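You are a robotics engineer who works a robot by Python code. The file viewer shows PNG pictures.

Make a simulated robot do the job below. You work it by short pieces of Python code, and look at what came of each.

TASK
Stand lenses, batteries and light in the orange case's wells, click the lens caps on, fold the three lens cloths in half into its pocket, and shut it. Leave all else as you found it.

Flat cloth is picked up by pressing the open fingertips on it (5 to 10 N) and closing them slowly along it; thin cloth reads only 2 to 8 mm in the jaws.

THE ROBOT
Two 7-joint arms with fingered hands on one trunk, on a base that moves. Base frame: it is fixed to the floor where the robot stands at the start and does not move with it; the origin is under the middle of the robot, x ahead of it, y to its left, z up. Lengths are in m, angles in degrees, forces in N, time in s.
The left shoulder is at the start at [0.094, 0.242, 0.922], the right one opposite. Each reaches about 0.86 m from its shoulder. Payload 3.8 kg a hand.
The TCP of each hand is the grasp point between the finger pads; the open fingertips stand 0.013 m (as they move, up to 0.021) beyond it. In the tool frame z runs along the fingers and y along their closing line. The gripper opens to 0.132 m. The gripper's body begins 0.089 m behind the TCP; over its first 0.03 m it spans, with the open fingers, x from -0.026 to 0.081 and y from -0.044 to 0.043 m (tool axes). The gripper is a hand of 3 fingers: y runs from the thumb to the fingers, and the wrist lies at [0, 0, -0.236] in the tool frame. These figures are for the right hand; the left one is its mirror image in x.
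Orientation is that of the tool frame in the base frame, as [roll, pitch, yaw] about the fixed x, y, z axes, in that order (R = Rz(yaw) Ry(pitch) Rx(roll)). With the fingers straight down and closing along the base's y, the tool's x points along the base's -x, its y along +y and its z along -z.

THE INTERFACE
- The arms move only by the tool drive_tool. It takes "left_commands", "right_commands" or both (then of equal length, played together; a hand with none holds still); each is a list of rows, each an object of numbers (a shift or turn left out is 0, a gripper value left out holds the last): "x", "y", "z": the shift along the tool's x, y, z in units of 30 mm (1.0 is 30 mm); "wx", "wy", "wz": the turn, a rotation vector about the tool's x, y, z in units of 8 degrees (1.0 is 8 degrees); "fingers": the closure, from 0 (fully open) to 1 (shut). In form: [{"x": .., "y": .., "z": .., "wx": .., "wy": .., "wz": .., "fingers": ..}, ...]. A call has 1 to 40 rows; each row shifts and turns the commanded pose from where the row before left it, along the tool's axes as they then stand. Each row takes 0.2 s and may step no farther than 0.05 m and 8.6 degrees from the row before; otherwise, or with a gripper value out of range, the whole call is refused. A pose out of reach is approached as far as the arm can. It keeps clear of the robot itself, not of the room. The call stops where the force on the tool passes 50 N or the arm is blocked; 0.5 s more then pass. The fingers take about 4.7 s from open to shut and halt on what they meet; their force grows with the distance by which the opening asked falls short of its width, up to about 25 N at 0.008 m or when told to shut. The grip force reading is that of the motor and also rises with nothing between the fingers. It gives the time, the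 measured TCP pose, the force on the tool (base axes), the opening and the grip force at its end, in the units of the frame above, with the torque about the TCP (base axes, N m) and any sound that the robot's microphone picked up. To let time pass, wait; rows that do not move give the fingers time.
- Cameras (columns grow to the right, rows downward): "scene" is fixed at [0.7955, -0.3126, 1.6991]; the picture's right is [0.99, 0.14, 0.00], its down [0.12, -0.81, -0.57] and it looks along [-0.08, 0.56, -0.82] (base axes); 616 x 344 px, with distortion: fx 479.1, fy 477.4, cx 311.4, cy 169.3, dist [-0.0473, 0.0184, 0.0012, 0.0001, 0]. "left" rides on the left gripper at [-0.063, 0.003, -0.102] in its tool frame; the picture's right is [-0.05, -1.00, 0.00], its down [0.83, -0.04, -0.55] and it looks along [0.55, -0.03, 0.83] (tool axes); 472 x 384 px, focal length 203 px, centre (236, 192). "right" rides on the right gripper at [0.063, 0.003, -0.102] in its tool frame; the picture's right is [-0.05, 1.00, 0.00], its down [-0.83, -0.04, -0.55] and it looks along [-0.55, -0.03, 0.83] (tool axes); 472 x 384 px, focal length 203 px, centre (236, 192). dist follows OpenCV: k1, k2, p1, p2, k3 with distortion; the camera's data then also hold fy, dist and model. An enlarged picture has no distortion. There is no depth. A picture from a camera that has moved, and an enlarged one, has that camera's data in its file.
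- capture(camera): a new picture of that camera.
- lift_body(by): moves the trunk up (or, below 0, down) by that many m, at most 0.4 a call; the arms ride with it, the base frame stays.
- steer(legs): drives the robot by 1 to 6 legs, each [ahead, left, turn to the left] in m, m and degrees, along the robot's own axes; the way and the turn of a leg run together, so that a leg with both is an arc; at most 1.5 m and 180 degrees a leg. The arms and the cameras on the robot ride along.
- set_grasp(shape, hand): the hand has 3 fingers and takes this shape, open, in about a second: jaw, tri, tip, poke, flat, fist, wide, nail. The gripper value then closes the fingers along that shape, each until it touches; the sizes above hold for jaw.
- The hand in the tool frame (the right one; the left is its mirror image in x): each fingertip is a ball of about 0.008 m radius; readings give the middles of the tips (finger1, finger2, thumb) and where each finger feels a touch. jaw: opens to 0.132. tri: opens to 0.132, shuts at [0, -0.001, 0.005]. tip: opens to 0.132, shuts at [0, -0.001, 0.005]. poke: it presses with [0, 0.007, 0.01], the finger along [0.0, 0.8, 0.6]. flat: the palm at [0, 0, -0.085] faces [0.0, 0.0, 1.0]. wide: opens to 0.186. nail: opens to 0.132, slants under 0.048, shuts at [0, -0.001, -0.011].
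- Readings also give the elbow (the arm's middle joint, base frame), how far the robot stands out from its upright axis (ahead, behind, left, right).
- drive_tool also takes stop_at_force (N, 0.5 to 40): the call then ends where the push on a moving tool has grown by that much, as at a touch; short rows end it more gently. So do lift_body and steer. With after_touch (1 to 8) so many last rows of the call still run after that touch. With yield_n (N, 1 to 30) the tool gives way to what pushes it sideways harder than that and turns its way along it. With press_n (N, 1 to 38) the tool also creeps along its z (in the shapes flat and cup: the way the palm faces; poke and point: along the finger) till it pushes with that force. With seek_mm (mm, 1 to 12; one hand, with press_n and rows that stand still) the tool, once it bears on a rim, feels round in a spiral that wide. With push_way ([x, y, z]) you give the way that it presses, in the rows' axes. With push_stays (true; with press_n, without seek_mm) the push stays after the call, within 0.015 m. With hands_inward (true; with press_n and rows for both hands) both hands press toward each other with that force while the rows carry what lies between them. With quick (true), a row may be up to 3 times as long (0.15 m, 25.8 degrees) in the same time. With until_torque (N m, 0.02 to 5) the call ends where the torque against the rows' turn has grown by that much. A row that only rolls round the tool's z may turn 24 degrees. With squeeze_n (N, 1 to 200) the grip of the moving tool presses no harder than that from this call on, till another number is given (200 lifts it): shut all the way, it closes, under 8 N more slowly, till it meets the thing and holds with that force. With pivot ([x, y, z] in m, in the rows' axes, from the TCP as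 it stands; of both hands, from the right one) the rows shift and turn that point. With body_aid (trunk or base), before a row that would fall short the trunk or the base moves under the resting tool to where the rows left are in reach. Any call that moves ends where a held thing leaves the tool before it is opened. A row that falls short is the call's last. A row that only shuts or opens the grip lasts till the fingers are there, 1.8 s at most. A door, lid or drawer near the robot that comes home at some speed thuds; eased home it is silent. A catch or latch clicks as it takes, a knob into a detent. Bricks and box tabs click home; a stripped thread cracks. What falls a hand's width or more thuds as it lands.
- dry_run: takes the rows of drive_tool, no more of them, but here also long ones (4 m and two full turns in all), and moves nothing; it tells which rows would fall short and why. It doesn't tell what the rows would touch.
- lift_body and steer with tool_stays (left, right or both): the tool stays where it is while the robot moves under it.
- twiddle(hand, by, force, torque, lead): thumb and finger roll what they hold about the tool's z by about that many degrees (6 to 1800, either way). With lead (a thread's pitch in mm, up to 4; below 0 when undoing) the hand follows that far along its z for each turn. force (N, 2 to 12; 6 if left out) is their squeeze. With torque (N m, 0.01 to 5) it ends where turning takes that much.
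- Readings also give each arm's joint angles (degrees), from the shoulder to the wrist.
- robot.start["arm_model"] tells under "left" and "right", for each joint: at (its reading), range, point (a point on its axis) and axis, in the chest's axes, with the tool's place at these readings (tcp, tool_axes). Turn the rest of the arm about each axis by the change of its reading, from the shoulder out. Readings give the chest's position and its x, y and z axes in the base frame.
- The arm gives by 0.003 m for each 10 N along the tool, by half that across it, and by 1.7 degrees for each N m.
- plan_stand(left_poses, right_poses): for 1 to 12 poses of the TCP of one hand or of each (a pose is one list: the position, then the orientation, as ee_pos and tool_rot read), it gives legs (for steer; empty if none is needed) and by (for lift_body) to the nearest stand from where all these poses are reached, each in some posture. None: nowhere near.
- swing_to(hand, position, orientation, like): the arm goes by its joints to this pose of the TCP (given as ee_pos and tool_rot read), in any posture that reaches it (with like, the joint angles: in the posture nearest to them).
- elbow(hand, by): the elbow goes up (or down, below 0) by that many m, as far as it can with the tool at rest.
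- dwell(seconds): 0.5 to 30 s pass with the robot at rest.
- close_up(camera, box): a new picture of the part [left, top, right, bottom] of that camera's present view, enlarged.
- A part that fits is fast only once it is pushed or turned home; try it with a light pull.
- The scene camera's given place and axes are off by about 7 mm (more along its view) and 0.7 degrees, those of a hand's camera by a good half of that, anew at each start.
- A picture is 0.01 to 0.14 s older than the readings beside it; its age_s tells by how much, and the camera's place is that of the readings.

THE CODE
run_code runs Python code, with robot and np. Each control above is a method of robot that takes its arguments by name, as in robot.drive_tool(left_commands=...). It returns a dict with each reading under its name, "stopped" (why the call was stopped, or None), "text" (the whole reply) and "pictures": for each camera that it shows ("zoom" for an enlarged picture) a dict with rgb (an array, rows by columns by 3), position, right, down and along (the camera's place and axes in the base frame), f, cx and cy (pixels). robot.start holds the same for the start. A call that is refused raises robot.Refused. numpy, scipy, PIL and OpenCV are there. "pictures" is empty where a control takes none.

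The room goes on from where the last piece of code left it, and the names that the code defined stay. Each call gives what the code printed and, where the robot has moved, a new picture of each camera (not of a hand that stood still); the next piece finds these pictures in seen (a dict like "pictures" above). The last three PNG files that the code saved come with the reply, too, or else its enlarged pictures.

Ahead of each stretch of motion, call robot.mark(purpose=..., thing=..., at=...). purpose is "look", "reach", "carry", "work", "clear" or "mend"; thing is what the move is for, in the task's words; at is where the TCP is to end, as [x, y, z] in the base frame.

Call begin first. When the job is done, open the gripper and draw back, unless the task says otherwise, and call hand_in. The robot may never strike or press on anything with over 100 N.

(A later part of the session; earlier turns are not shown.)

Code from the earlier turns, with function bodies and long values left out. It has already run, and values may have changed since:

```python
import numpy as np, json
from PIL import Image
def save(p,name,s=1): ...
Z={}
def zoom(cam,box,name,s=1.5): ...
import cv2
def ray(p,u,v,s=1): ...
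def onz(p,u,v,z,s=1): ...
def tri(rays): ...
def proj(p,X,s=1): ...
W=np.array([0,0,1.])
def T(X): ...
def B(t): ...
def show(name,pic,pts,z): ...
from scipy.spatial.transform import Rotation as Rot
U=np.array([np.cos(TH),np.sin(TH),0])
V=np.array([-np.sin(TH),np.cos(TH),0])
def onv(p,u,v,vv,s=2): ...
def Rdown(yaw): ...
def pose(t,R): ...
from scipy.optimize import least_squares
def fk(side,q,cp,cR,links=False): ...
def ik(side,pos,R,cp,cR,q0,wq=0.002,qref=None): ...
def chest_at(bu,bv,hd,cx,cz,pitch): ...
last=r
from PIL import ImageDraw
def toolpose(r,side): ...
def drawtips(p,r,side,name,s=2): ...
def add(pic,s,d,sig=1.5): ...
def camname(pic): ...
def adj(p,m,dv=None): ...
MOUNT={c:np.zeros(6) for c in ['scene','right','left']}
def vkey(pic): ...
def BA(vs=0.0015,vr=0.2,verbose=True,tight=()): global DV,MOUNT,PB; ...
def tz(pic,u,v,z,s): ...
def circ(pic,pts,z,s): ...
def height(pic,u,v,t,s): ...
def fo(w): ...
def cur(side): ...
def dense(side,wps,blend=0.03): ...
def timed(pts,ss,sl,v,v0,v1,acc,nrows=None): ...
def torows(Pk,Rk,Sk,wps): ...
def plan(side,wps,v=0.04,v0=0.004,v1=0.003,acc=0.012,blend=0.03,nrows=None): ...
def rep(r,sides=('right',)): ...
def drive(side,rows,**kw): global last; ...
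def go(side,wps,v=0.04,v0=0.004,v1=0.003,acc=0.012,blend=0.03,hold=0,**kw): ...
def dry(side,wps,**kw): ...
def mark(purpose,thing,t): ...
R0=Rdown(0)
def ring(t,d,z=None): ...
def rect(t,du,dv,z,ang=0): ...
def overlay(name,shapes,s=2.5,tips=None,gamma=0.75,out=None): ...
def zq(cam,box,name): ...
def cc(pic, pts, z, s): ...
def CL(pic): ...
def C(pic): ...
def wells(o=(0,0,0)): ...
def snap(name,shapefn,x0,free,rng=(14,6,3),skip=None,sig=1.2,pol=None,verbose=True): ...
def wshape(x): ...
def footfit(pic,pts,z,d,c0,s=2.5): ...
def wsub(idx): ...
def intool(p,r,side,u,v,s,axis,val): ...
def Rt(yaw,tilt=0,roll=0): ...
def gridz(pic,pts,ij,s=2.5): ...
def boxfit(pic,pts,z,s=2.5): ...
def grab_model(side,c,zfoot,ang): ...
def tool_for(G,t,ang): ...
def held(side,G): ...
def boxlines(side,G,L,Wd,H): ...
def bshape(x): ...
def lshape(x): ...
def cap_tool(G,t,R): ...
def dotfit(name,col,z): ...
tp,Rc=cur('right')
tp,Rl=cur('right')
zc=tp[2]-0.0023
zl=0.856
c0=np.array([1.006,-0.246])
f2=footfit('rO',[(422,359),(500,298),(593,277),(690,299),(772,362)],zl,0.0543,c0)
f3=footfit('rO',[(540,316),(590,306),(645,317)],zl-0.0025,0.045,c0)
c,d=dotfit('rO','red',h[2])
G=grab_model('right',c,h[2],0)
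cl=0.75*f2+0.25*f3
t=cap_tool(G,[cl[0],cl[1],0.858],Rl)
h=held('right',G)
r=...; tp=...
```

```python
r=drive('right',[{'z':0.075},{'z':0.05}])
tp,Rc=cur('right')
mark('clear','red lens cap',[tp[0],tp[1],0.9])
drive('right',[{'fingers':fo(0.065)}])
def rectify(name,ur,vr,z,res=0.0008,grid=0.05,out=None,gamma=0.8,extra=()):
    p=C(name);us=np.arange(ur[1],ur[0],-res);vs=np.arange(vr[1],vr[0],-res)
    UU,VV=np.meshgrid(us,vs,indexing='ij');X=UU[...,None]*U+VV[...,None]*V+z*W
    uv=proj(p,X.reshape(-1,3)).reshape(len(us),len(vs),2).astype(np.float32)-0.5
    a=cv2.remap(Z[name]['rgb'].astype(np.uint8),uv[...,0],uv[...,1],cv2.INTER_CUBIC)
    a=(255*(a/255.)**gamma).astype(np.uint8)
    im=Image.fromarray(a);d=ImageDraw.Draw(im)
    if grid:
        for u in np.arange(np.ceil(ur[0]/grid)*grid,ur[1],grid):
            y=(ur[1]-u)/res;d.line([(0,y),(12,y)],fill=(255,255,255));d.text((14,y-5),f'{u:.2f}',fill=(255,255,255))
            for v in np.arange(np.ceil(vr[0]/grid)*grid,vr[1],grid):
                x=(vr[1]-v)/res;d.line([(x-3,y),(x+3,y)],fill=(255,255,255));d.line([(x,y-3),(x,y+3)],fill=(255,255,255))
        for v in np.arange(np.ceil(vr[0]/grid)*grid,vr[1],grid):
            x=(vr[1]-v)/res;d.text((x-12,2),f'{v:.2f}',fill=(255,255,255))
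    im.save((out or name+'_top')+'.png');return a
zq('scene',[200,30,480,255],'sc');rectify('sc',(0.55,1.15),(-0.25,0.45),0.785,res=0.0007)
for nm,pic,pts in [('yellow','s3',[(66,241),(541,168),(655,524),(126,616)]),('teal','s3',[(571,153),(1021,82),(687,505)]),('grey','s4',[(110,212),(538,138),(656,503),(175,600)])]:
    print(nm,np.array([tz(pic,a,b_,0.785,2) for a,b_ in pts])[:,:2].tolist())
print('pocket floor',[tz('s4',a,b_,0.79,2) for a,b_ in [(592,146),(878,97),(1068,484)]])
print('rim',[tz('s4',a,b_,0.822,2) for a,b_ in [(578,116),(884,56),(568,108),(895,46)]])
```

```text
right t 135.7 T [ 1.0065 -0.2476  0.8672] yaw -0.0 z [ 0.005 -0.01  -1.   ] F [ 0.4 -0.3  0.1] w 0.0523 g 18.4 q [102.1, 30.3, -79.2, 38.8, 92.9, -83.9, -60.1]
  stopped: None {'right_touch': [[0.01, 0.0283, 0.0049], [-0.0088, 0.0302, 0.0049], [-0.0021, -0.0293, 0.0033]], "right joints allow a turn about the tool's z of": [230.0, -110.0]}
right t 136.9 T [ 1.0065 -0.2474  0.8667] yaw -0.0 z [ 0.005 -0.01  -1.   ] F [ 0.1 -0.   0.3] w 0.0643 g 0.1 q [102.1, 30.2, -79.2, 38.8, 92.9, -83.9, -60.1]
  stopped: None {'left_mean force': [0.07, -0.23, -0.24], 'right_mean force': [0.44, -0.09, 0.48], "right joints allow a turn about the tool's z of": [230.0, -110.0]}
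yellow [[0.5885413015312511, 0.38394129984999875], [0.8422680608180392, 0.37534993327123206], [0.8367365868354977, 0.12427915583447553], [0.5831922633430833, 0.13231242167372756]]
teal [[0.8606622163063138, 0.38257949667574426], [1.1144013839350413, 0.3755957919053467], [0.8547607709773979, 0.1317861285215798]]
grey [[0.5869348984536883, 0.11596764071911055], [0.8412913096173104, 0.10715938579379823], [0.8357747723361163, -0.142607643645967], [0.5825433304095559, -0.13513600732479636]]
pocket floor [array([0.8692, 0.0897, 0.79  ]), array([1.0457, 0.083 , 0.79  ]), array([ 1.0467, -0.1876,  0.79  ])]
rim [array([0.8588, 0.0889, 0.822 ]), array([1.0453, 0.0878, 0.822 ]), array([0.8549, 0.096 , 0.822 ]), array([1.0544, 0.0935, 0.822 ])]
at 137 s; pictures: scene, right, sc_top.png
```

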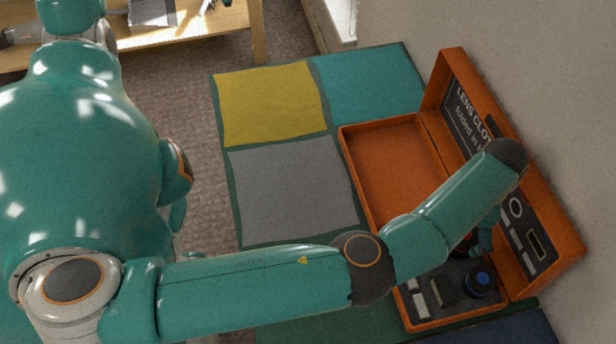

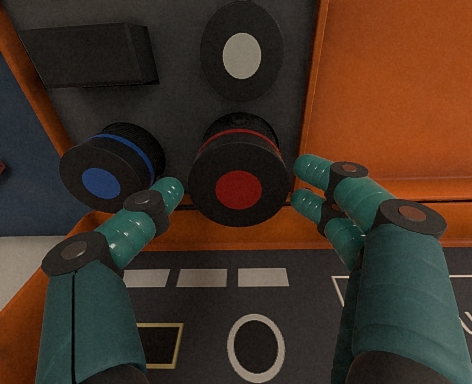

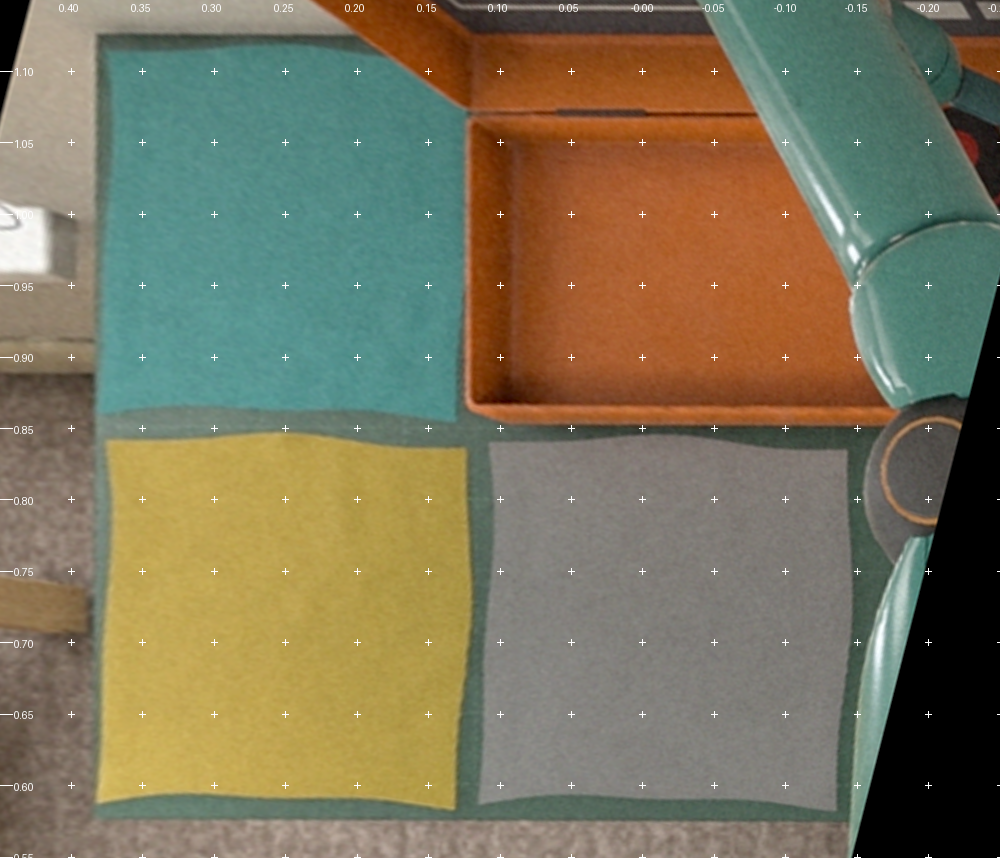

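```python
cp=np.array(last['chest position']);cR=np.array(last['chest axes']).T
print(cur('left')[0],last['left_joint angles'])
def Rc90(lean=0): # closing along the depth axis; lean>0: fingers point away from the robot
    return Rot.from_rotvec(-np.radians(lean)*V).as_matrix()@Rdown(90)
print(T(Rc90(20)[:,2]))
for side,v1,v2,q0 in (('right',-0.102,-0.1425,[100,50,-87,110,90,-73,-100]),('left',0.074,0.0335,[100,50,87,110,-90,73,100])):
    for t,lean in (([0.712,v1,0.797],0),([0.712,v1,0.97],0),([0.712,v1,0.97],10),([1.02,v2,0.97],20),([1.02,v2,0.91],20),([0.9,v2,0.81],10)):
        q,e,ea,el=ik(side,B(t),Rc90(lean),cp,cR,np.array(q0,float));print(side,t,lean,np.round(q),round(e,4),round(ea,1),T(el))
Rp=Rc90(0)
dry('left',[([0.715,0.074,0.83],Rp)])
dry('right',[([1.0065,-0.2474,0.905],Rc),([0.711,-0.102,0.88],Rp),([0.711,-0.102,0.83],Rp)])
```

```text
[0.6445 0.1074 1.255 ] [17.5, 144.9, 41.0, 101.4, -27.8, 101.4, -44.6]
[ 0.342   0.     -0.9397]
right [0.712, -0.102, 0.797] 0 [102.  33. -92. 110.  81. -72. -80.] 0.0 0.0 [ 0.7319 -0.3847  1.1291]
right [0.712, -0.102, 0.97] 0 [121.  41. -83. 114. 105. -80. -84.] 0.0 0.0 [ 0.716  -0.3978  1.2505]
right [0.712, -0.102, 0.97] 10 [124.  41. -85. 121.  95. -79. -74.] 0.0 0.0 [ 0.7121 -0.3915  1.2655]
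right [1.02, -0.1425, 0.97] 20 [ 113.   32.  -81.   60.   84.  -76. -126.] 0.0 0.0 [ 0.7321 -0.3583  1.1946]
right [1.02, -0.1425, 0.91] 20 [ 107.   30.  -82.   60.   79.  -72. -124.] 0.0 0.0 [ 0.7346 -0.3589  1.1597]
right [0.9, -0.1425, 0.81] 10 [  99.   35.  -87.   83.   78.  -71. -108.] 0.0 0.0 [ 0.7292 -0.3998  1.1226]
left [0.712, 0.074, 0.797] 0 [  79.   67.  -77.  128. -106.   78.   80.] 0.0001 0.0 [0.6357 0.3546 1.1037]
left [0.712, 0.074, 0.97] 0 [114.  77. -84. 131. -76.  81.  77.] 0.0 0.0 [0.6175 0.3547 1.2482]
left [0.712, 0.074, 0.97] 10 [112.  79. -81. 140. -87.  80.  85.] 0.0 0.0 [0.6089 0.3637 1.2443]
left [1.02, 0.0335, 0.97] 20 [112.  48. -87.  72. -92.  71.  49.] 0.0 0.0 [0.7121 0.2272 1.2118]
left [1.02, 0.0335, 0.91] 20 [106.  47. -87.  72. -96.  67.  51.] 0.0 0.0 [0.7165 0.2277 1.1787]
left [0.9, 0.0335, 0.81] 10 [  95.   52.  -85.   93. -102.   69.   65.] 0.0 0.0 [0.6991 0.271  1.1295]
15 left hand would fall short: row 14, 15 (row 14: joint 1, 2 at its end (1 is at the shoulder); short by 0.015 m and 3.0 degrees; another posture of the arm reaches the last pose; with body_aid the robot looks for a place from which the rows are in reach)
left fingertips at the last pose, as now bent (base frame): [[0.563, 0.318, 0.825], [0.572, 0.295, 0.825], [0.706, 0.362, 0.826]]
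18 every row is in reach
right fingertips at the last pose, as now bent (base frame): [[0.665, 0.145, 0.827], [0.656, 0.168, 0.827], [0.736, 0.186, 0.827]]
at 137 s; pictures: scene
```

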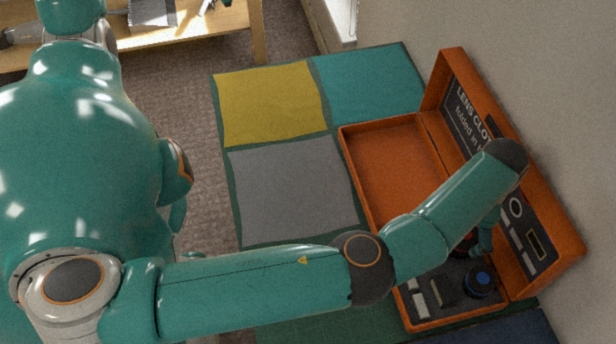

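```python
q0=np.array(last['left_joint angles'])
q1,e,ea,el=ik('left',B([0.715,0.074,0.89]),Rp,cp,cR,np.array([95,70,-80,128,-92,78,80.]));print(q1,e,ea)
for s in np.linspace(0,1,11):
    p,R,l=fk('left',q0+(q1-q0)*s,cp,cR,True);print(round(s,1),T(p),T(R[:,2]),'elbow',T(l[3]),'wrist',T(l[5]))
for mid in ([0.75,0.1,1.1],[0.8,0.2,1.05],[0.72,0.0,1.05]):
    dry('left',[(mid,Rdown(45)),([0.715,0.074,0.86],Rp),([0.715,0.074,0.797],Rp)],blend=0.1)
```

```text
[102.5458  73.3993 -86.6531 131.4189 -89.4596  75.1616  79.9132] 1.3805969889897668e-05 0.0021327478081154382
0.0 [0.6443 0.1071 1.2548] [ 0.0036 -0.0032 -1.    ] elbow [0.4334 0.3026 1.4053] wrist [0.6435 0.1078 1.4911]
0.1 [0.6641 0.1644 1.2382] [ 0.0677 -0.0469 -0.9966] elbow [0.4165 0.3401 1.3804] wrist [0.6481 0.1755 1.4737]
0.2 [0.6801 0.2104 1.2079] [ 0.1018 -0.0905 -0.9906] elbow [0.4096 0.3733 1.3489] wrist [0.6561 0.2318 1.4421]
0.3 [0.6953 0.2394 1.1664] [ 0.1098 -0.1329 -0.985 ] elbow [0.4136 0.4004 1.3139] wrist [0.6694 0.2708 1.3992]
0.4 [0.7104 0.2485 1.1182] [ 0.0967 -0.1697 -0.9807] elbow [0.4285 0.4199 1.2785] wrist [0.6876 0.2886 1.35  ]
0.5 [0.7245 0.2381 1.0686] [ 0.069  -0.1946 -0.9784] elbow [0.4532 0.4308 1.246 ] wrist [0.7083 0.2841 1.2998]
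0.6 [0.7353 0.2116 1.0218] [ 0.0345 -0.2011 -0.9789] elbow [0.4858 0.4324 1.2192] wrist [0.7272 0.2592 1.2531]
0.7 [0.7402 0.1749 0.9803] [ 0.0021 -0.1845 -0.9828] elbow [0.5234 0.4247 1.2004] wrist [0.7398 0.2185 1.2126]
0.8 [0.7379 0.1351 0.945 ] [-0.0191 -0.1436 -0.9894] elbow [0.563  0.4081 1.1911] wrist [0.7424 0.1691 1.1788]
0.9 [0.7286 0.0993 0.9151] [-0.0214 -0.0806 -0.9965] elbow [0.6014 0.3835 1.1918] wrist [0.7337 0.1184 1.1506]
1.0 [0.715 0.074 0.89 ] [-0.0001  0.     -1.    ] elbow [0.6356 0.3522 1.2023] wrist [0.7151 0.074  1.1263]
17 left hand would fall short: row 15, 16, 17 (row 15: joint 1, 2 at its end (1 is at the shoulder); short by 0.03 m and 0.0 degrees; another posture of the arm reaches the last pose; with body_aid the robot looks for a place from which the rows are in reach)
left fingertips at the last pose, as now bent (base frame): [[0.563, 0.317, 0.792], [0.572, 0.295, 0.792], [0.706, 0.362, 0.793]]
18 left hand would fall short: row 16, 17, 18 (row 16: joint 1, 2 at its end (1 is at the shoulder); short by 0.027 m and 0.0 degrees; another posture of the arm reaches the last pose; with body_aid the robot looks for a place from which the rows are in reach)
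left fingertips at the last pose, as now bent (base frame): [[0.563, 0.317, 0.792], [0.572, 0.295, 0.792], [0.706, 0.362, 0.793]]
17 left hand would fall short: row 7, 8, 16, 17 (row 7: joint 2 at its end (1 is at the shoulder); short by 0.012 m and 2.0 degrees; another posture of the arm reaches the last pose; with body_aid the robot looks for a place from which the rows are in reach)
left fingertips at the last pose, as now bent (base frame): [[0.563, 0.317, 0.792], [0.572, 0.295, 0.792], [0.706, 0.362, 0.793]]
at 137 s; pictures: scene
```

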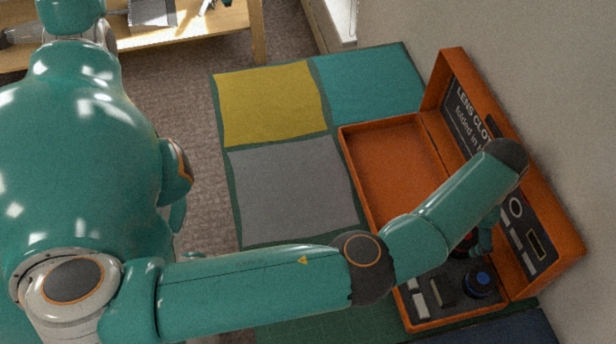

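```python
tp,Rc=cur('right')
W0=0.046
mark('reach','grey lens cloth',[0.711,-0.102,0.797])
go('right',[([tp[0],tp[1],0.908],Rc,fo(0.065)),([0.711,-0.102,0.90],Rp,fo(W0)),([0.711,-0.102,0.875],Rp)],v=0.04,blend=0.03)
mark('reach','grey lens cloth',[0.715,0.074,0.797])
ps=pose([0.715,0.074,0.89],Rp)
r=robot.swing_to(hand='left',position=ps[:3],orientation=ps[3:],like=[float(x) for x in q1]);last=r;rep(r,('left','right'))
```

```text
right t 140.7 T [ 0.711  -0.1004  0.8769] yaw 89.6 z [ 0. -0. -1.] F [ 0.4 -0.4 -0.2] w 0.0451 g 0.0 q [103.4, 36.2, -79.9, 113.7, 87.4, -83.4, -80.0]
  stopped: None {"right joints allow a turn about the tool's z of": [250.0, -90.0]}
left t 145.1 T [0.7151 0.0738 0.8901] yaw 89.9 z [-0.002  0.    -1.   ] F [ 0.   0.  -0.3] w 0.132 g 0.1 q [99.6, 73.1, -83.4, 131.2, -90.0, 76.9, 79.8]
right t 145.1 T [ 0.7114 -0.1003  0.8773] yaw 89.6 z [ 0. -0. -1.] F [-0.1 -0.4 -1. ] w 0.0451 g 0.1 q [103.1, 36.1, -80.1, 113.5, 87.3, -83.2, -80.2]
  stopped: None {}
at 145 s; pictures: scene, right, left
```

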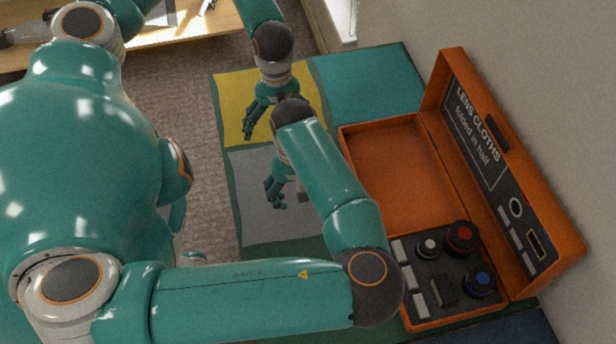

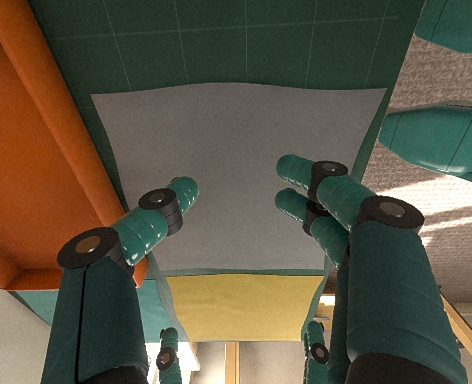

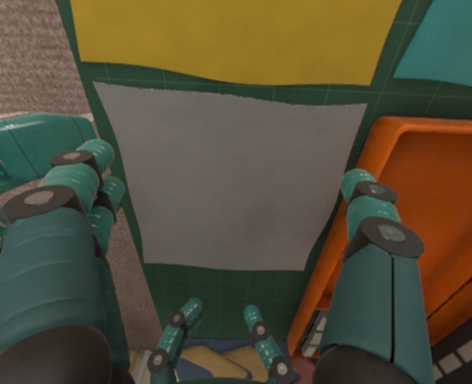

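```python
def cap(cam,name):
    p=robot.capture(camera=cam)['pictures'][cam];p['cam']=cam;Z[name]=p;return p
cap('right','rR');cap('left','lR')
overlay('lR',[],tips='left',s=2.5)
rectify('rR',(0.55,0.90),(-0.2,0.15),0.784,res=0.0005);rectify('lR',(0.55,0.90),(-0.2,0.15),0.784,res=0.0005)
```

```text
at 145 s; pictures: lR.png, rR_top.png, lR_top.png
```

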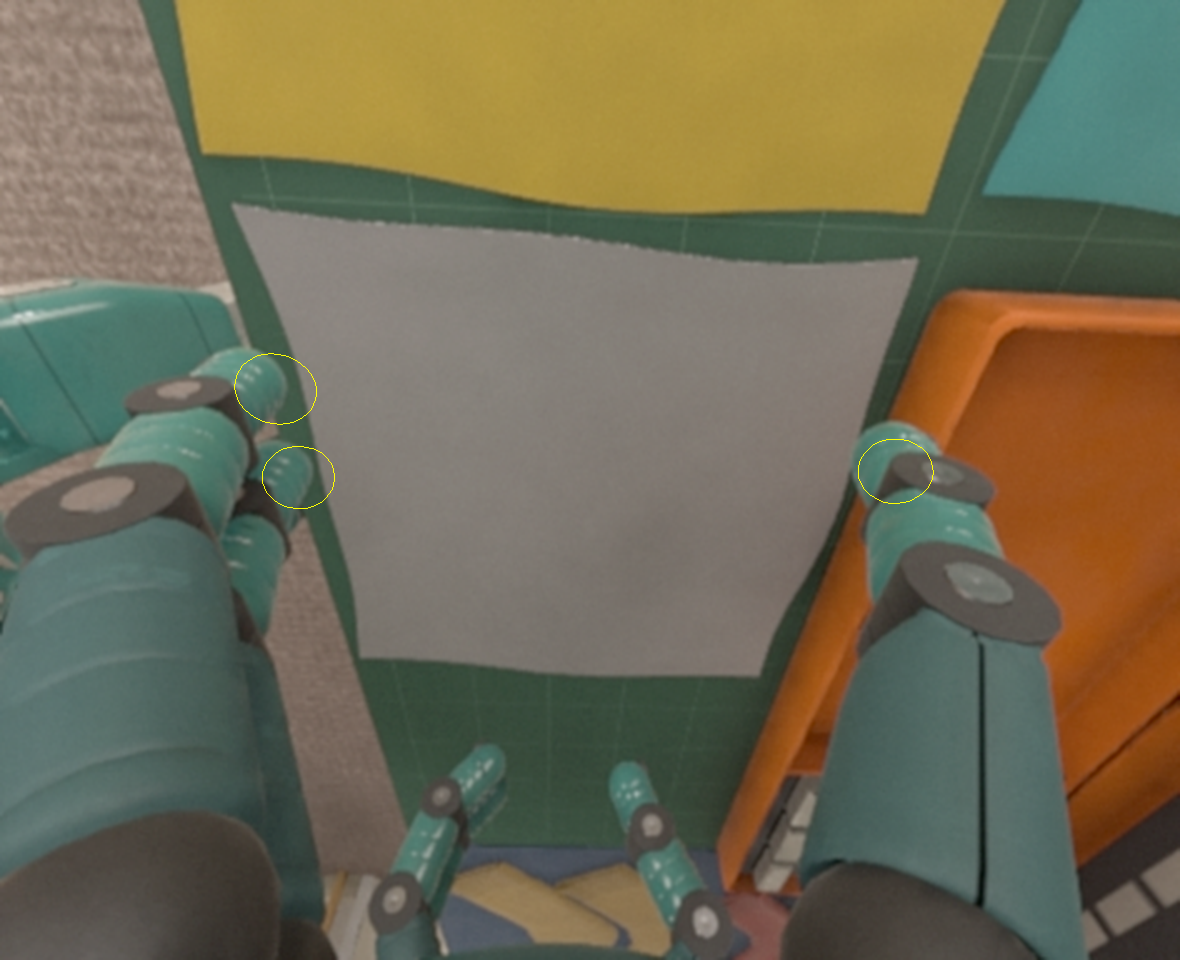

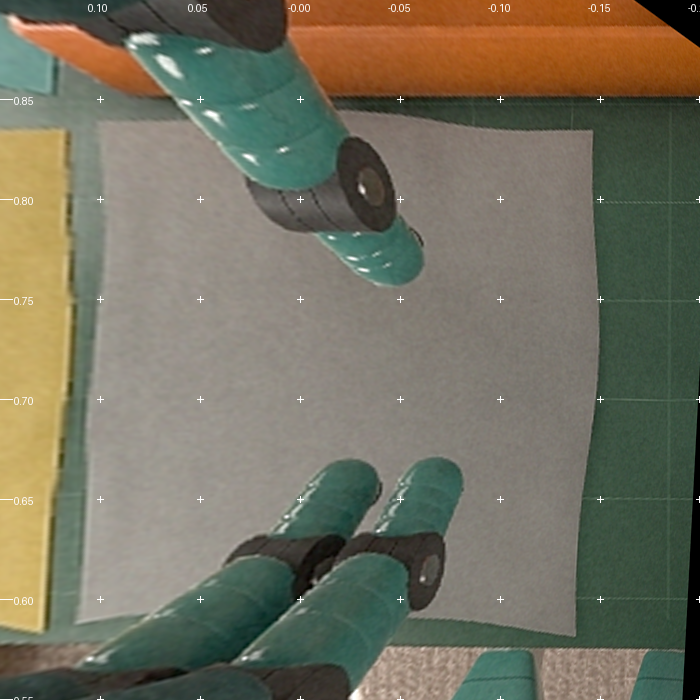

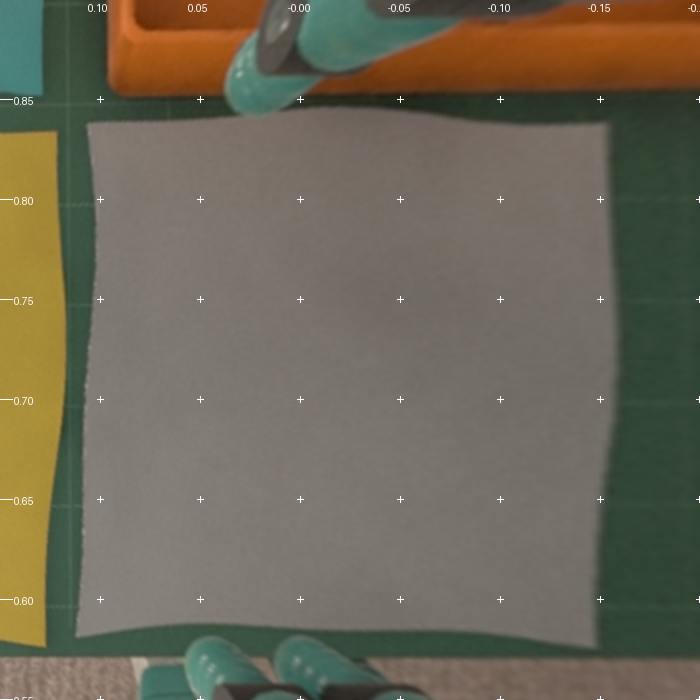

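```python
pos,R=toolpose(last,'left');ft=np.array(last['left_fingertips'])
LF=[(pos+R@ft[0],'lR',245,385),(pos+R@ft[1],'lR',277,473),(pos+R@ft[2],'lR',893,456)]
grey=np.array([[0.587,0.113],[0.840,0.104],[0.8354,-0.1445],[0.5821,-0.1365]])
px=[(233,204),(918,258),(760,676),(360,657)]
def f(x):
    m=x[:6];e=[]
    for X,pc,u,v in LF: e+=list((proj(adj(Z[pc],m),X,2.5)[0]-[u,v])/3)
    q=adj(Z['lR'],m,x[6:12])
    e+=list(((proj(q,np.array([B([a,b_,0.785]) for a,b_ in grey]),2.5)-px)/3).ravel())
    e+=list(m/np.array([0.003,0.003,0.004]+[np.radians(0.3)]*3));e+=list(x[6:]/np.array([0.003]*3+[np.radians(0.35)]*3))
    return np.array(e)
s=least_squares(f,np.zeros(12),x_scale=0.002);print(s.x[:3]*1000,np.degrees(s.x[3:6]),T(s.x[6:9])*1000,np.degrees(s.x[9:]),np.round(s.fun[:14],1))
MOUNT['left']=s.x[:6]
zl_=0.785-s.x[8]
print('left frame',np.array([tz('lR',u,v,zl_,2.5) for u,v in px]))
print('right frame',np.array([tz('rR',u,v,0.784,1) for u,v in [(91,94),(386,88)]]))
```

```text
[2.1775 3.1107 4.42  ] [ 0.1535 -0.078   0.5588] [-0.9682  0.9837  0.4325] [ 0.3253  0.226  -0.1296] [ 1.  -1.3 -0.6  0.2 -0.2  1.6 -0.7 -0.2  0.3  0.9  0.  -0.8  0.5 -0.4]
left frame [[ 0.5891  0.1101  0.7846]
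 [ 0.8408  0.1027  0.7846]
 [ 0.839  -0.152   0.7846]
 [ 0.5819 -0.1425  0.7846]]
right frame [[ 0.8342 -0.1464  0.784 ]
 [ 0.583  -0.1377  0.784 ]]
at 145 s; pictures: none, as the robot has not moved
```

```python
def plan2(wl,wr,v=0.04,v0=0.004,v1=0.003,acc=0.012,blend=0.03,nmin=1):
    a,_=plan('left',wl,v,v0,v1,acc,blend);b_,_=plan('right',wr,v,v0,v1,acc,blend)
    n=max(len(a),len(b_),nmin)
    a,_=plan('left',wl,v,v0,v1,acc,blend,n);b_,_=plan('right',wr,v,v0,v1,acc,blend,n)
    return a,b_
def drive2(a,b_,**kw):
    global last
    r=robot.drive_tool(left_commands=a,right_commands=b_,**kw);last=r;rep(r,('left','right'));return r
def go2(wl,wr,v=0.04,v0=0.004,v1=0.003,acc=0.012,blend=0.03,nmin=1,**kw):
    a,b_=plan2(wl,wr,v,v0,v1,acc,blend,nmin);return drive2(a,b_,**kw)
def dry2(wl,wr,**kw):
    a,b_=plan2(wl,wr,**kw);r=robot.dry_run(left_commands=a,right_commands=b_);print(len(a),r['text'].split('fingertips')[0]);return 'every row' in r['text']
mark('reach','grey lens cloth',[0.7105,-0.110,0.797])
go2([([0.716,0.068,0.802],Rp,fo(W0))],[([0.7105,-0.110,0.802],Rp,fo(W0))],v=0.01,nmin=13)
mark('work','grey lens cloth',[0.7105,-0.110,0.797])
r=drive2([{'x':0.0}]*5,[{'x':0.0}]*5,press_n=6)
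```

```text
left t 148.1 T [0.7164 0.0674 0.8024] yaw 90.1 z [-0.002 -0.002 -1.   ] F [ 0.1 -0.   0.1] w 0.0449 g 0.1 q [91.0, 66.5, -89.4, 126.8, -103.2, 70.7, 82.6]
right t 148.1 T [ 0.71   -0.11    0.8008] yaw 90.1 z [ 0.  0. -1.] F [ 0.4 -0.1 -0.1] w 0.0451 g 0.1 q [95.9, 34.6, -85.8, 111.6, 77.9, -78.4, -81.3]
  stopped: None {"left joints allow a turn about the tool's z of": [260.0, -90.0], "right joints allow a turn about the tool's z of": [270.0, -90.0]}
left t 149.6 T [0.7163 0.0673 0.7986] yaw 90.0 z [-0.002 -0.003 -1.   ] F [-0.4 -0.5  5.2] w 0.0456 g 0.0 q [90.5, 66.3, -89.5, 126.5, -103.7, 70.3, 82.5]
right t 149.6 T [ 0.7096 -0.1101  0.7966] yaw 90.1 z [-0.003 -0.    -1.   ] F [ 0.8 -1.1  6.3] w 0.0463 g 0.1 q [95.4, 34.4, -86.1, 111.2, 77.5, -78.1, -81.4]
  stopped: None {'left_mean force': [0.06, 0.21, 3.98], 'right_mean force': [0.62, -0.33, 3.73], "left joints allow a turn about the tool's z of": [260.0, -90.0], "right joints allow a turn about the tool's z of": [270.0, -90.0]}
at 150 s; pictures: scene, right, left
```

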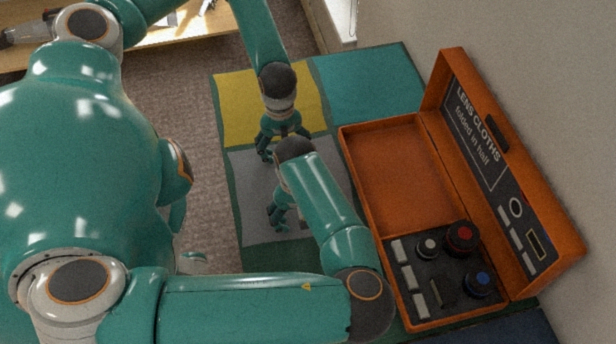

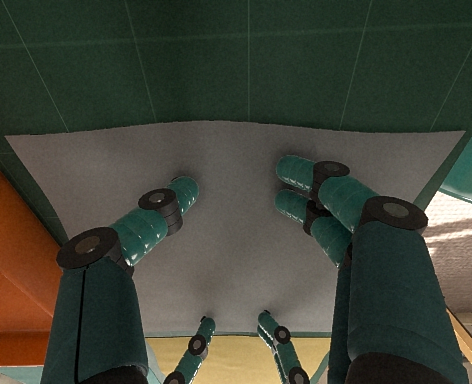

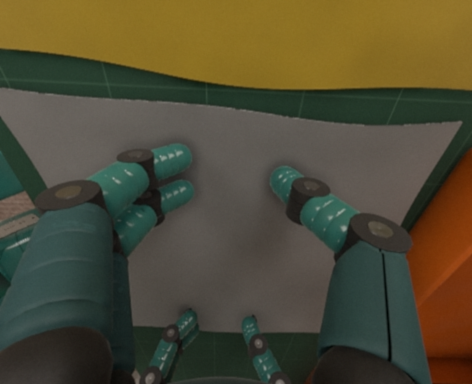

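```python
fs=list(np.linspace(fo(W0),1,10)[1:])+[1,1]
rows=[{'fingers':float(f)} for f in fs]
r=drive2(rows,rows,press_n=7,squeeze_n=16)
print(r['left_fingertips'],r['right_fingertips'])
zq('right',[0,70,472,350],'rS');save(Z['rS'],'rS.png',2)
zq('scene',[210,125,380,260],'sd');save(Z['sd'],'sd.png',2)
```

```text
left t 152.9 T [0.7152 0.0668 0.7958] yaw 90.1 z [ 0.    -0.005 -1.   ] F [-2.5 -1.2  6.8] w 0.0055 g 16.1 q [90.0, 66.1, -89.5, 126.5, -104.3, 70.2, 82.7]
right t 152.9 T [ 0.708  -0.1103  0.7938] yaw 90.1 z [-0.002 -0.    -1.   ] F [-3.1  0.1  5.9] w 0.0022 g 16.0 q [95.2, 34.3, -86.3, 111.3, 77.0, -78.0, -81.2]
  stopped: None {'left_mean force': [-1.42, -0.54, 6.3], 'right_mean force': [-0.8, -0.89, 6.1], "left joints allow a turn about the tool's z of": [260.0, -90.0], "right joints allow a turn about the tool's z of": [270.0, -90.0]}
[[-0.012, 0.0039, 0.0017], [0.0121, 0.0071, 0.0022], [0.0004, -0.004, 0.0015]] [[0.0123, 0.0053, 0.0023], [-0.0123, 0.0042, 0.0032], [0.0, -0.0011, 0.0001]]
at 153 s; pictures: scene, right, left, rS.png, sd.png
```

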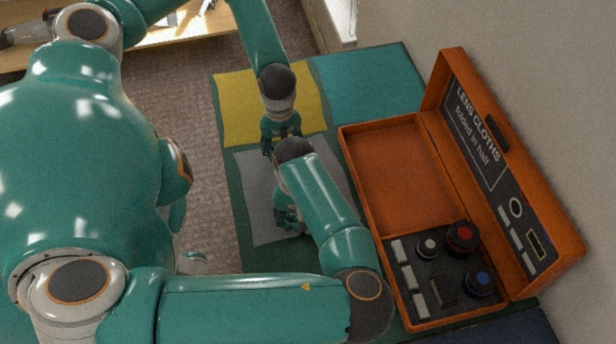

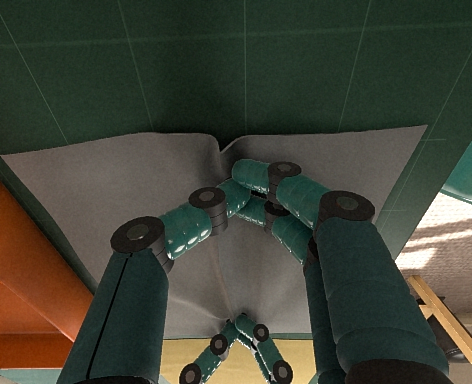

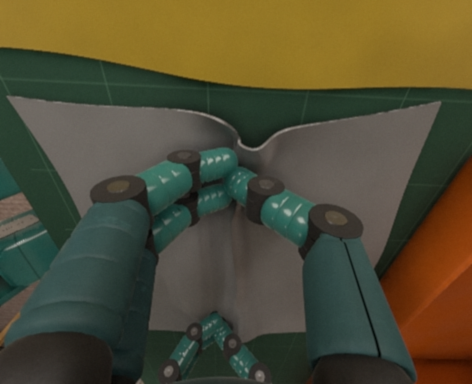

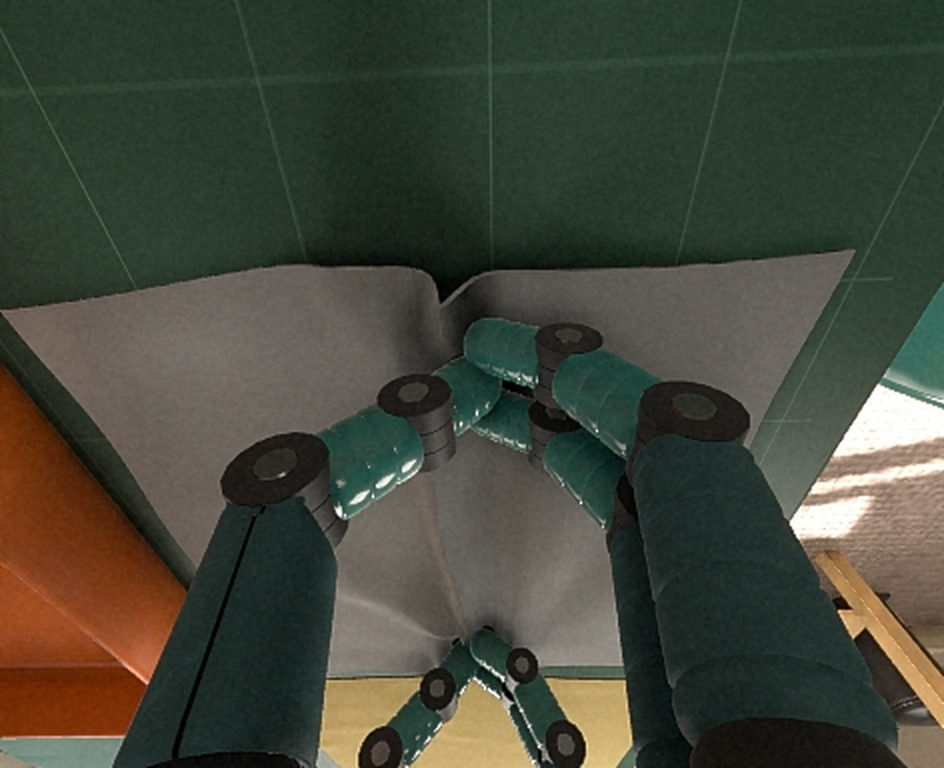

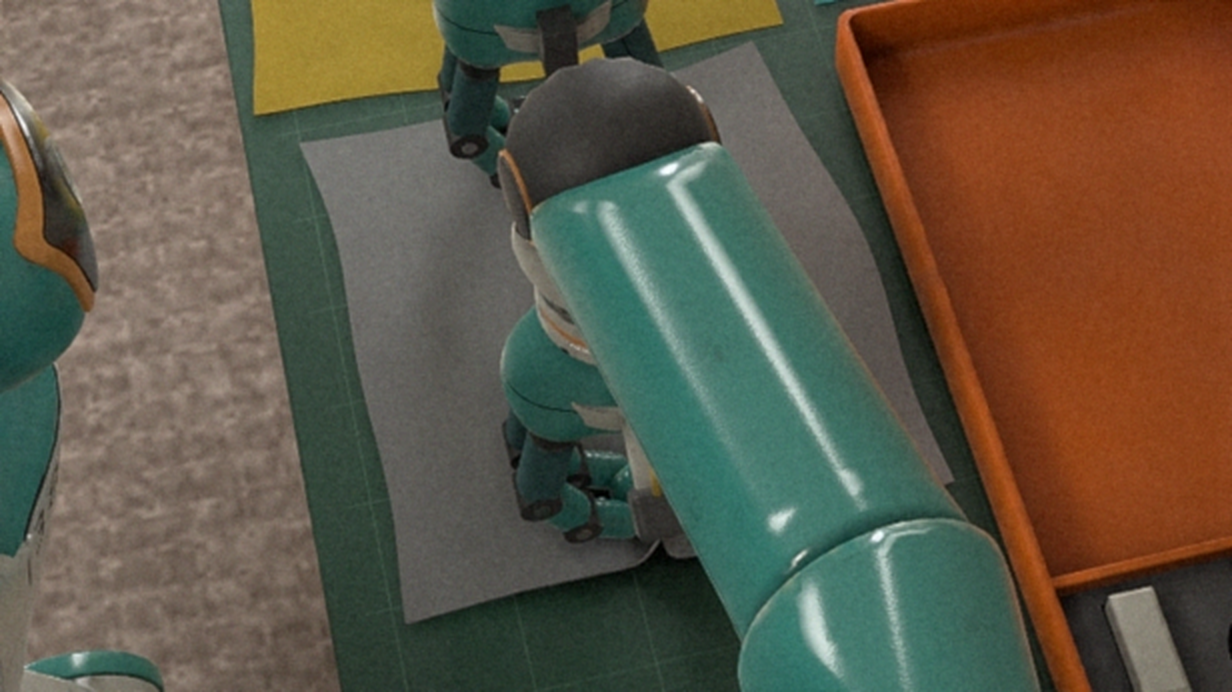

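```python
zq('right',[170,120,310,260],'rT');overlay('rT',[],gamma=0.6,s=2.2)
zq('left',[165,115,305,255],'lT');overlay('lT',[],gamma=0.6,s=2.2)
zq('left',[170,280,260,360],'lU');overlay('lU',[],gamma=0.6,s=2.2)
print(r['text'])
```

```text
t: 152.9
left_ee_pos: [0.6393, 0.3276, 0.7958]
left_tool_rot: [180.0, -0.3, -68.1]
left_contact_force: [-1.9, -2.0, 6.8]
left_mean force: [-1.42, -0.54, 6.3]
left_wrist_torque: [-0.06, 0.01, 0.01]
left_gripper_width: 0.0055
left_grasp_force: 16.1
left_shape: jaw
left_fingertips: [[-0.012, 0.0039, 0.0017], [0.0121, 0.0071, 0.0022], [0.0004, -0.004, 0.0015]]
left_joint angles: [90.0, 66.1, -89.5, 126.5, -104.3, 70.2, 82.7]
left_elbow: [0.479, 0.5581, 1.1379]
right_ee_pos: [0.6983, 0.1605, 0.7938]
right_tool_rot: [179.9, 0.0, -68.1]
right_contact_force: [-2.9, -1.1, 5.9]
right_mean force: [-0.8, -0.89, 6.1]
right_wrist_torque: [-0.06, 0.03, -0.04]
right_gripper_width: 0.0022
right_grasp_force: 16.0
right_shape: jaw
right_fingertips: [[0.0123, 0.0053, 0.0023], [-0.0123, 0.0042, 0.0032], [0.0, -0.0011, 0.0001]]
right_joint angles: [95.2, 34.3, -86.3, 111.3, 77.0, -78.0, -81.2]
right_elbow: [0.8231, -0.1029, 1.0979]
left joints allow a turn about the tool's z of: [260.0, -90.0]
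right joints allow a turn about the tool's z of: [270.0, -90.0]
trunk travel left (down, up): [-0.437, 0.045]
robot x, y, heading: [0.3692, 0.0277, 21.9]
stands out: [0.44, 0.28, 0.52, 0.35]
chest position: [0.3794, 0.0328, 1.1408]
chest axes: [[0.8833, 0.3548, -0.3063], [-0.3727, 0.928, 0.0002], [0.2843, 0.114, 0.9519]]
at 153 s; pictures: rT.png, lT.png, lU.png
```

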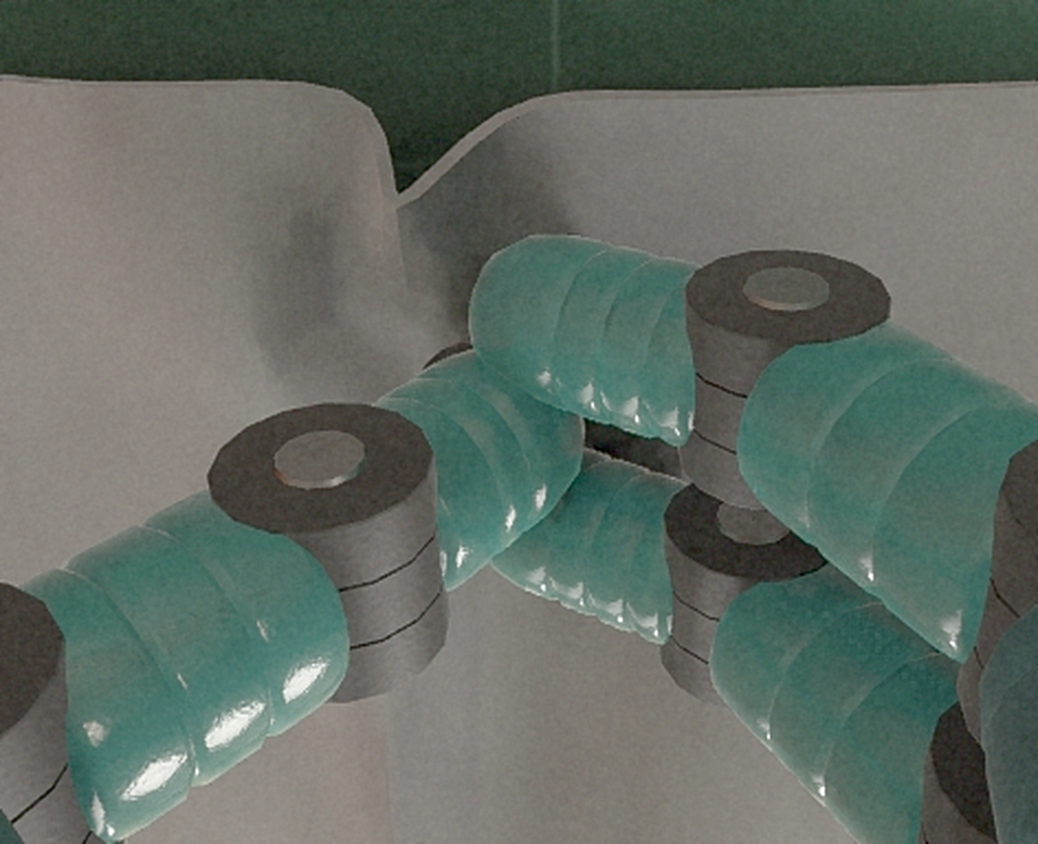

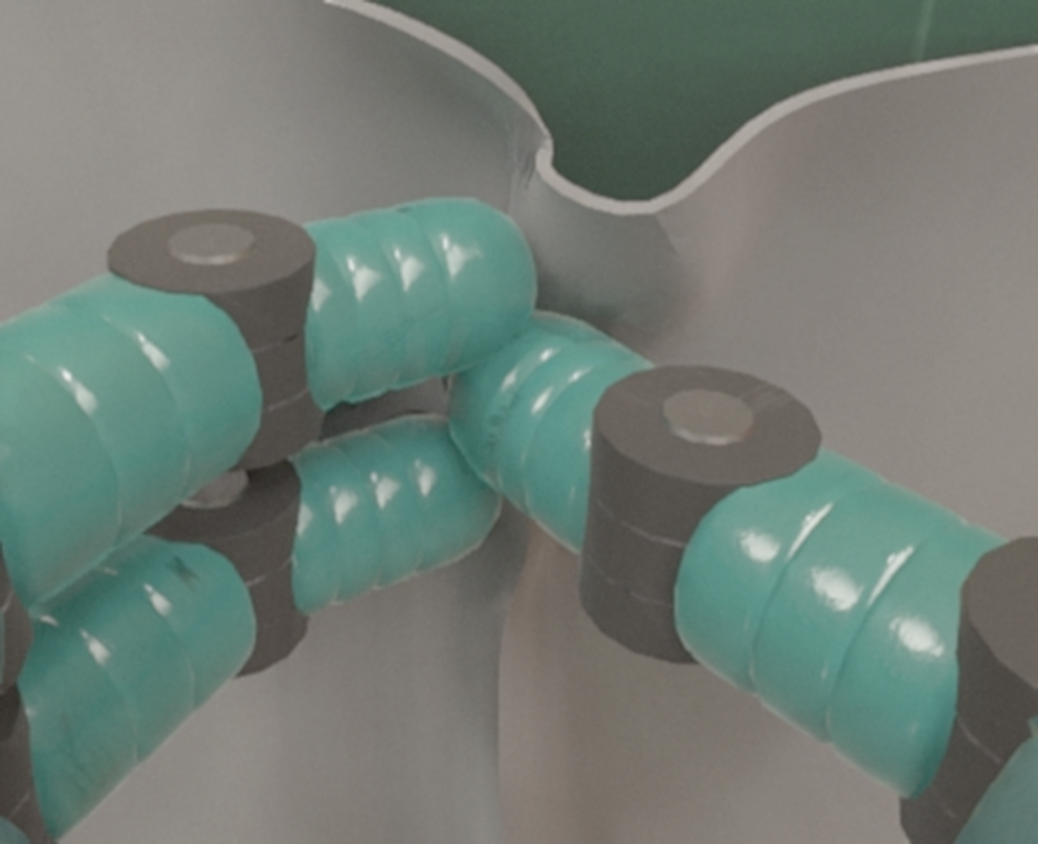

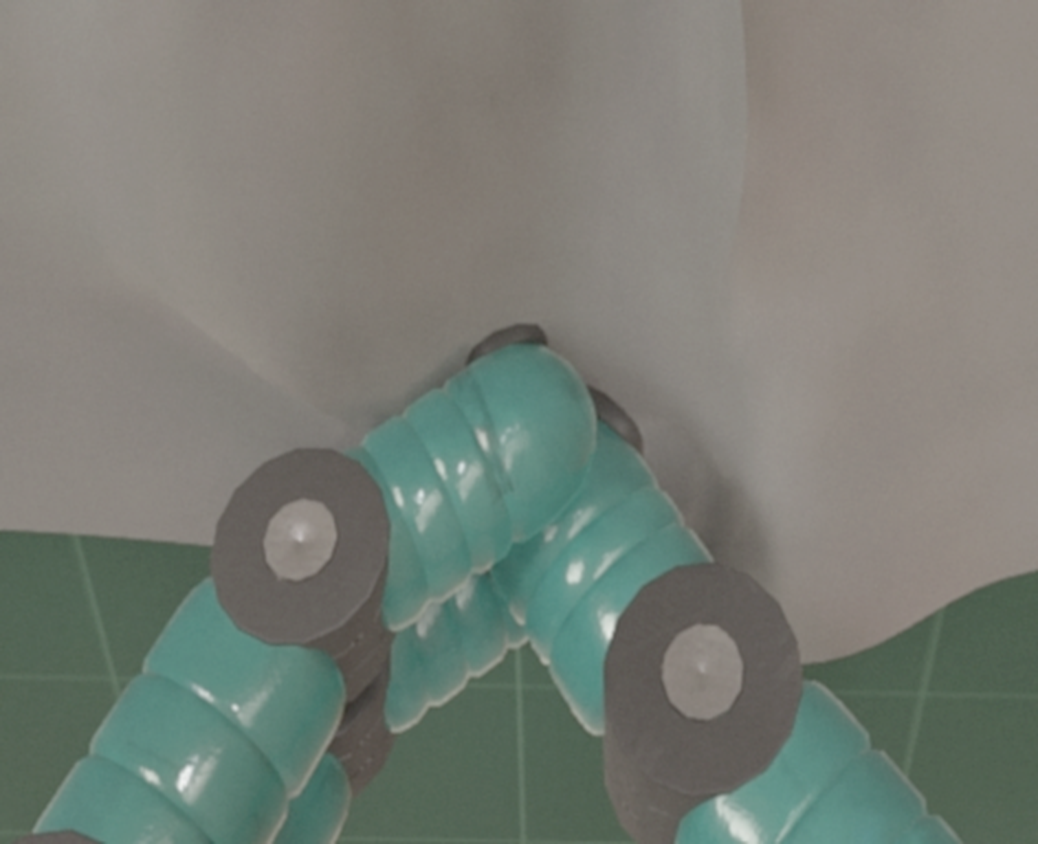

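```python
mark('carry','grey lens cloth',[1.01,-0.143,0.94])
pl=cur('left')[0];pr=cur('right')[0]
r=go2([([pl[0],pl[1],0.845],Rp)],[([pr[0],pr[1],0.845],Rp)],v=0.008,v0=0.003,v1=0.004)
zq('scene',[210,125,380,260],'sd');save(Z['sd'],'sd.png',2)
```

```text
left t 153.9 T [0.7168 0.0673 0.815 ] yaw 90.0 z [ 0.002 -0.002 -1.   ] F [ 0.1 -0.  -0.3] w 0.0005 g 16.0 q [91.7, 67.4, -88.0, 127.8, -101.8, 71.8, 82.5]
right t 153.9 T [ 0.7097 -0.1107  0.8135] yaw 90.1 z [-0. -0. -1.] F [ 0.4 -0.4 -0.3] w 0.0002 g 15.6 q [96.8, 35.3, -84.7, 112.7, 79.2, -79.4, -81.0]
  stopped: stopped in row 4 (right hand): the held thing left the tool; the commanded pose is now the measured one {"left joints allow a turn about the tool's z of": [250.0, -90.0], "right joints allow a turn about the tool's z of": [260.0, -90.0], 'stopped in row 4 (right hand)': 'the held thing left the tool; the commanded pose is now the measured one'}
at 154 s; pictures: scene, right, left, sd.png
```

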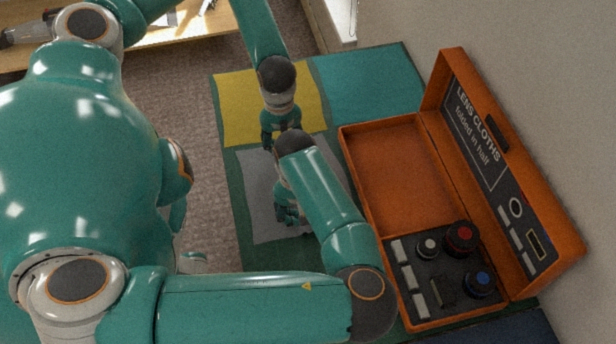

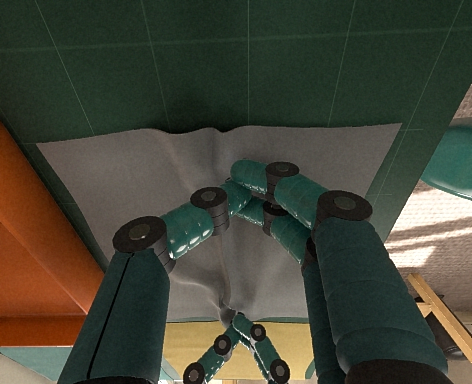

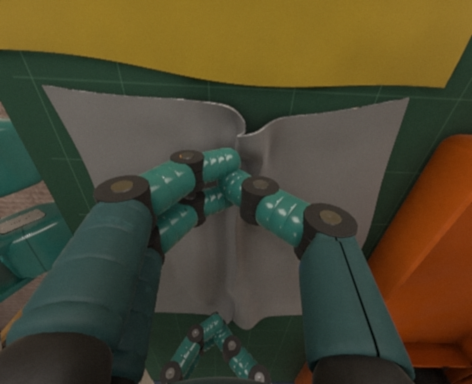

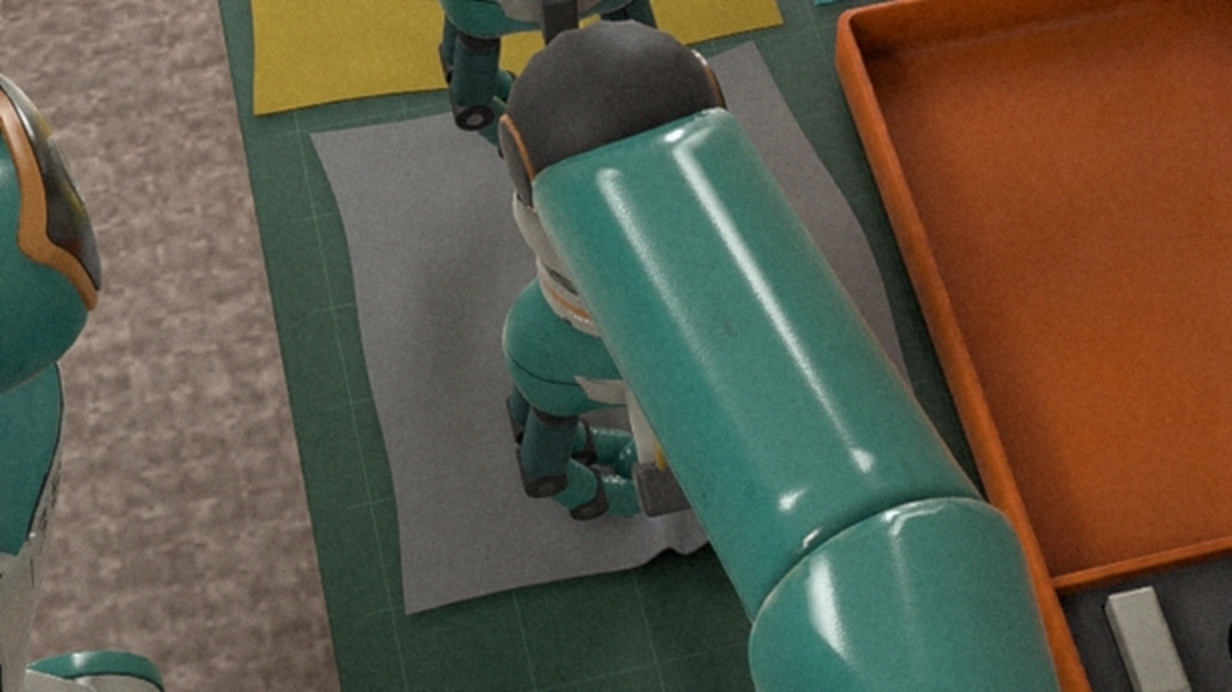

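```python
zq('right',[185,275,285,360],'rU');overlay('rU',[],gamma=0.6,s=2.2)
zq('left',[165,85,305,255],'lT');overlay('lT',[],gamma=0.6,s=2.2)
zq('right',[130,100,310,260],'rT');overlay('rT',[],gamma=0.6,s=2.2)
print(r['left_fingertips'],r['right_fingertips'])
```

```text
[[-0.0117, 0.0032, 0.0019], [0.0117, 0.0029, 0.0024], [0.0004, -0.0008, 0.0006]] [[0.0119, 0.0036, 0.0029], [-0.0123, 0.0042, 0.0032], [-0.0001, 0.0003, 0.0004]]
at 154 s; pictures: rU.png, lT.png, rT.png
```

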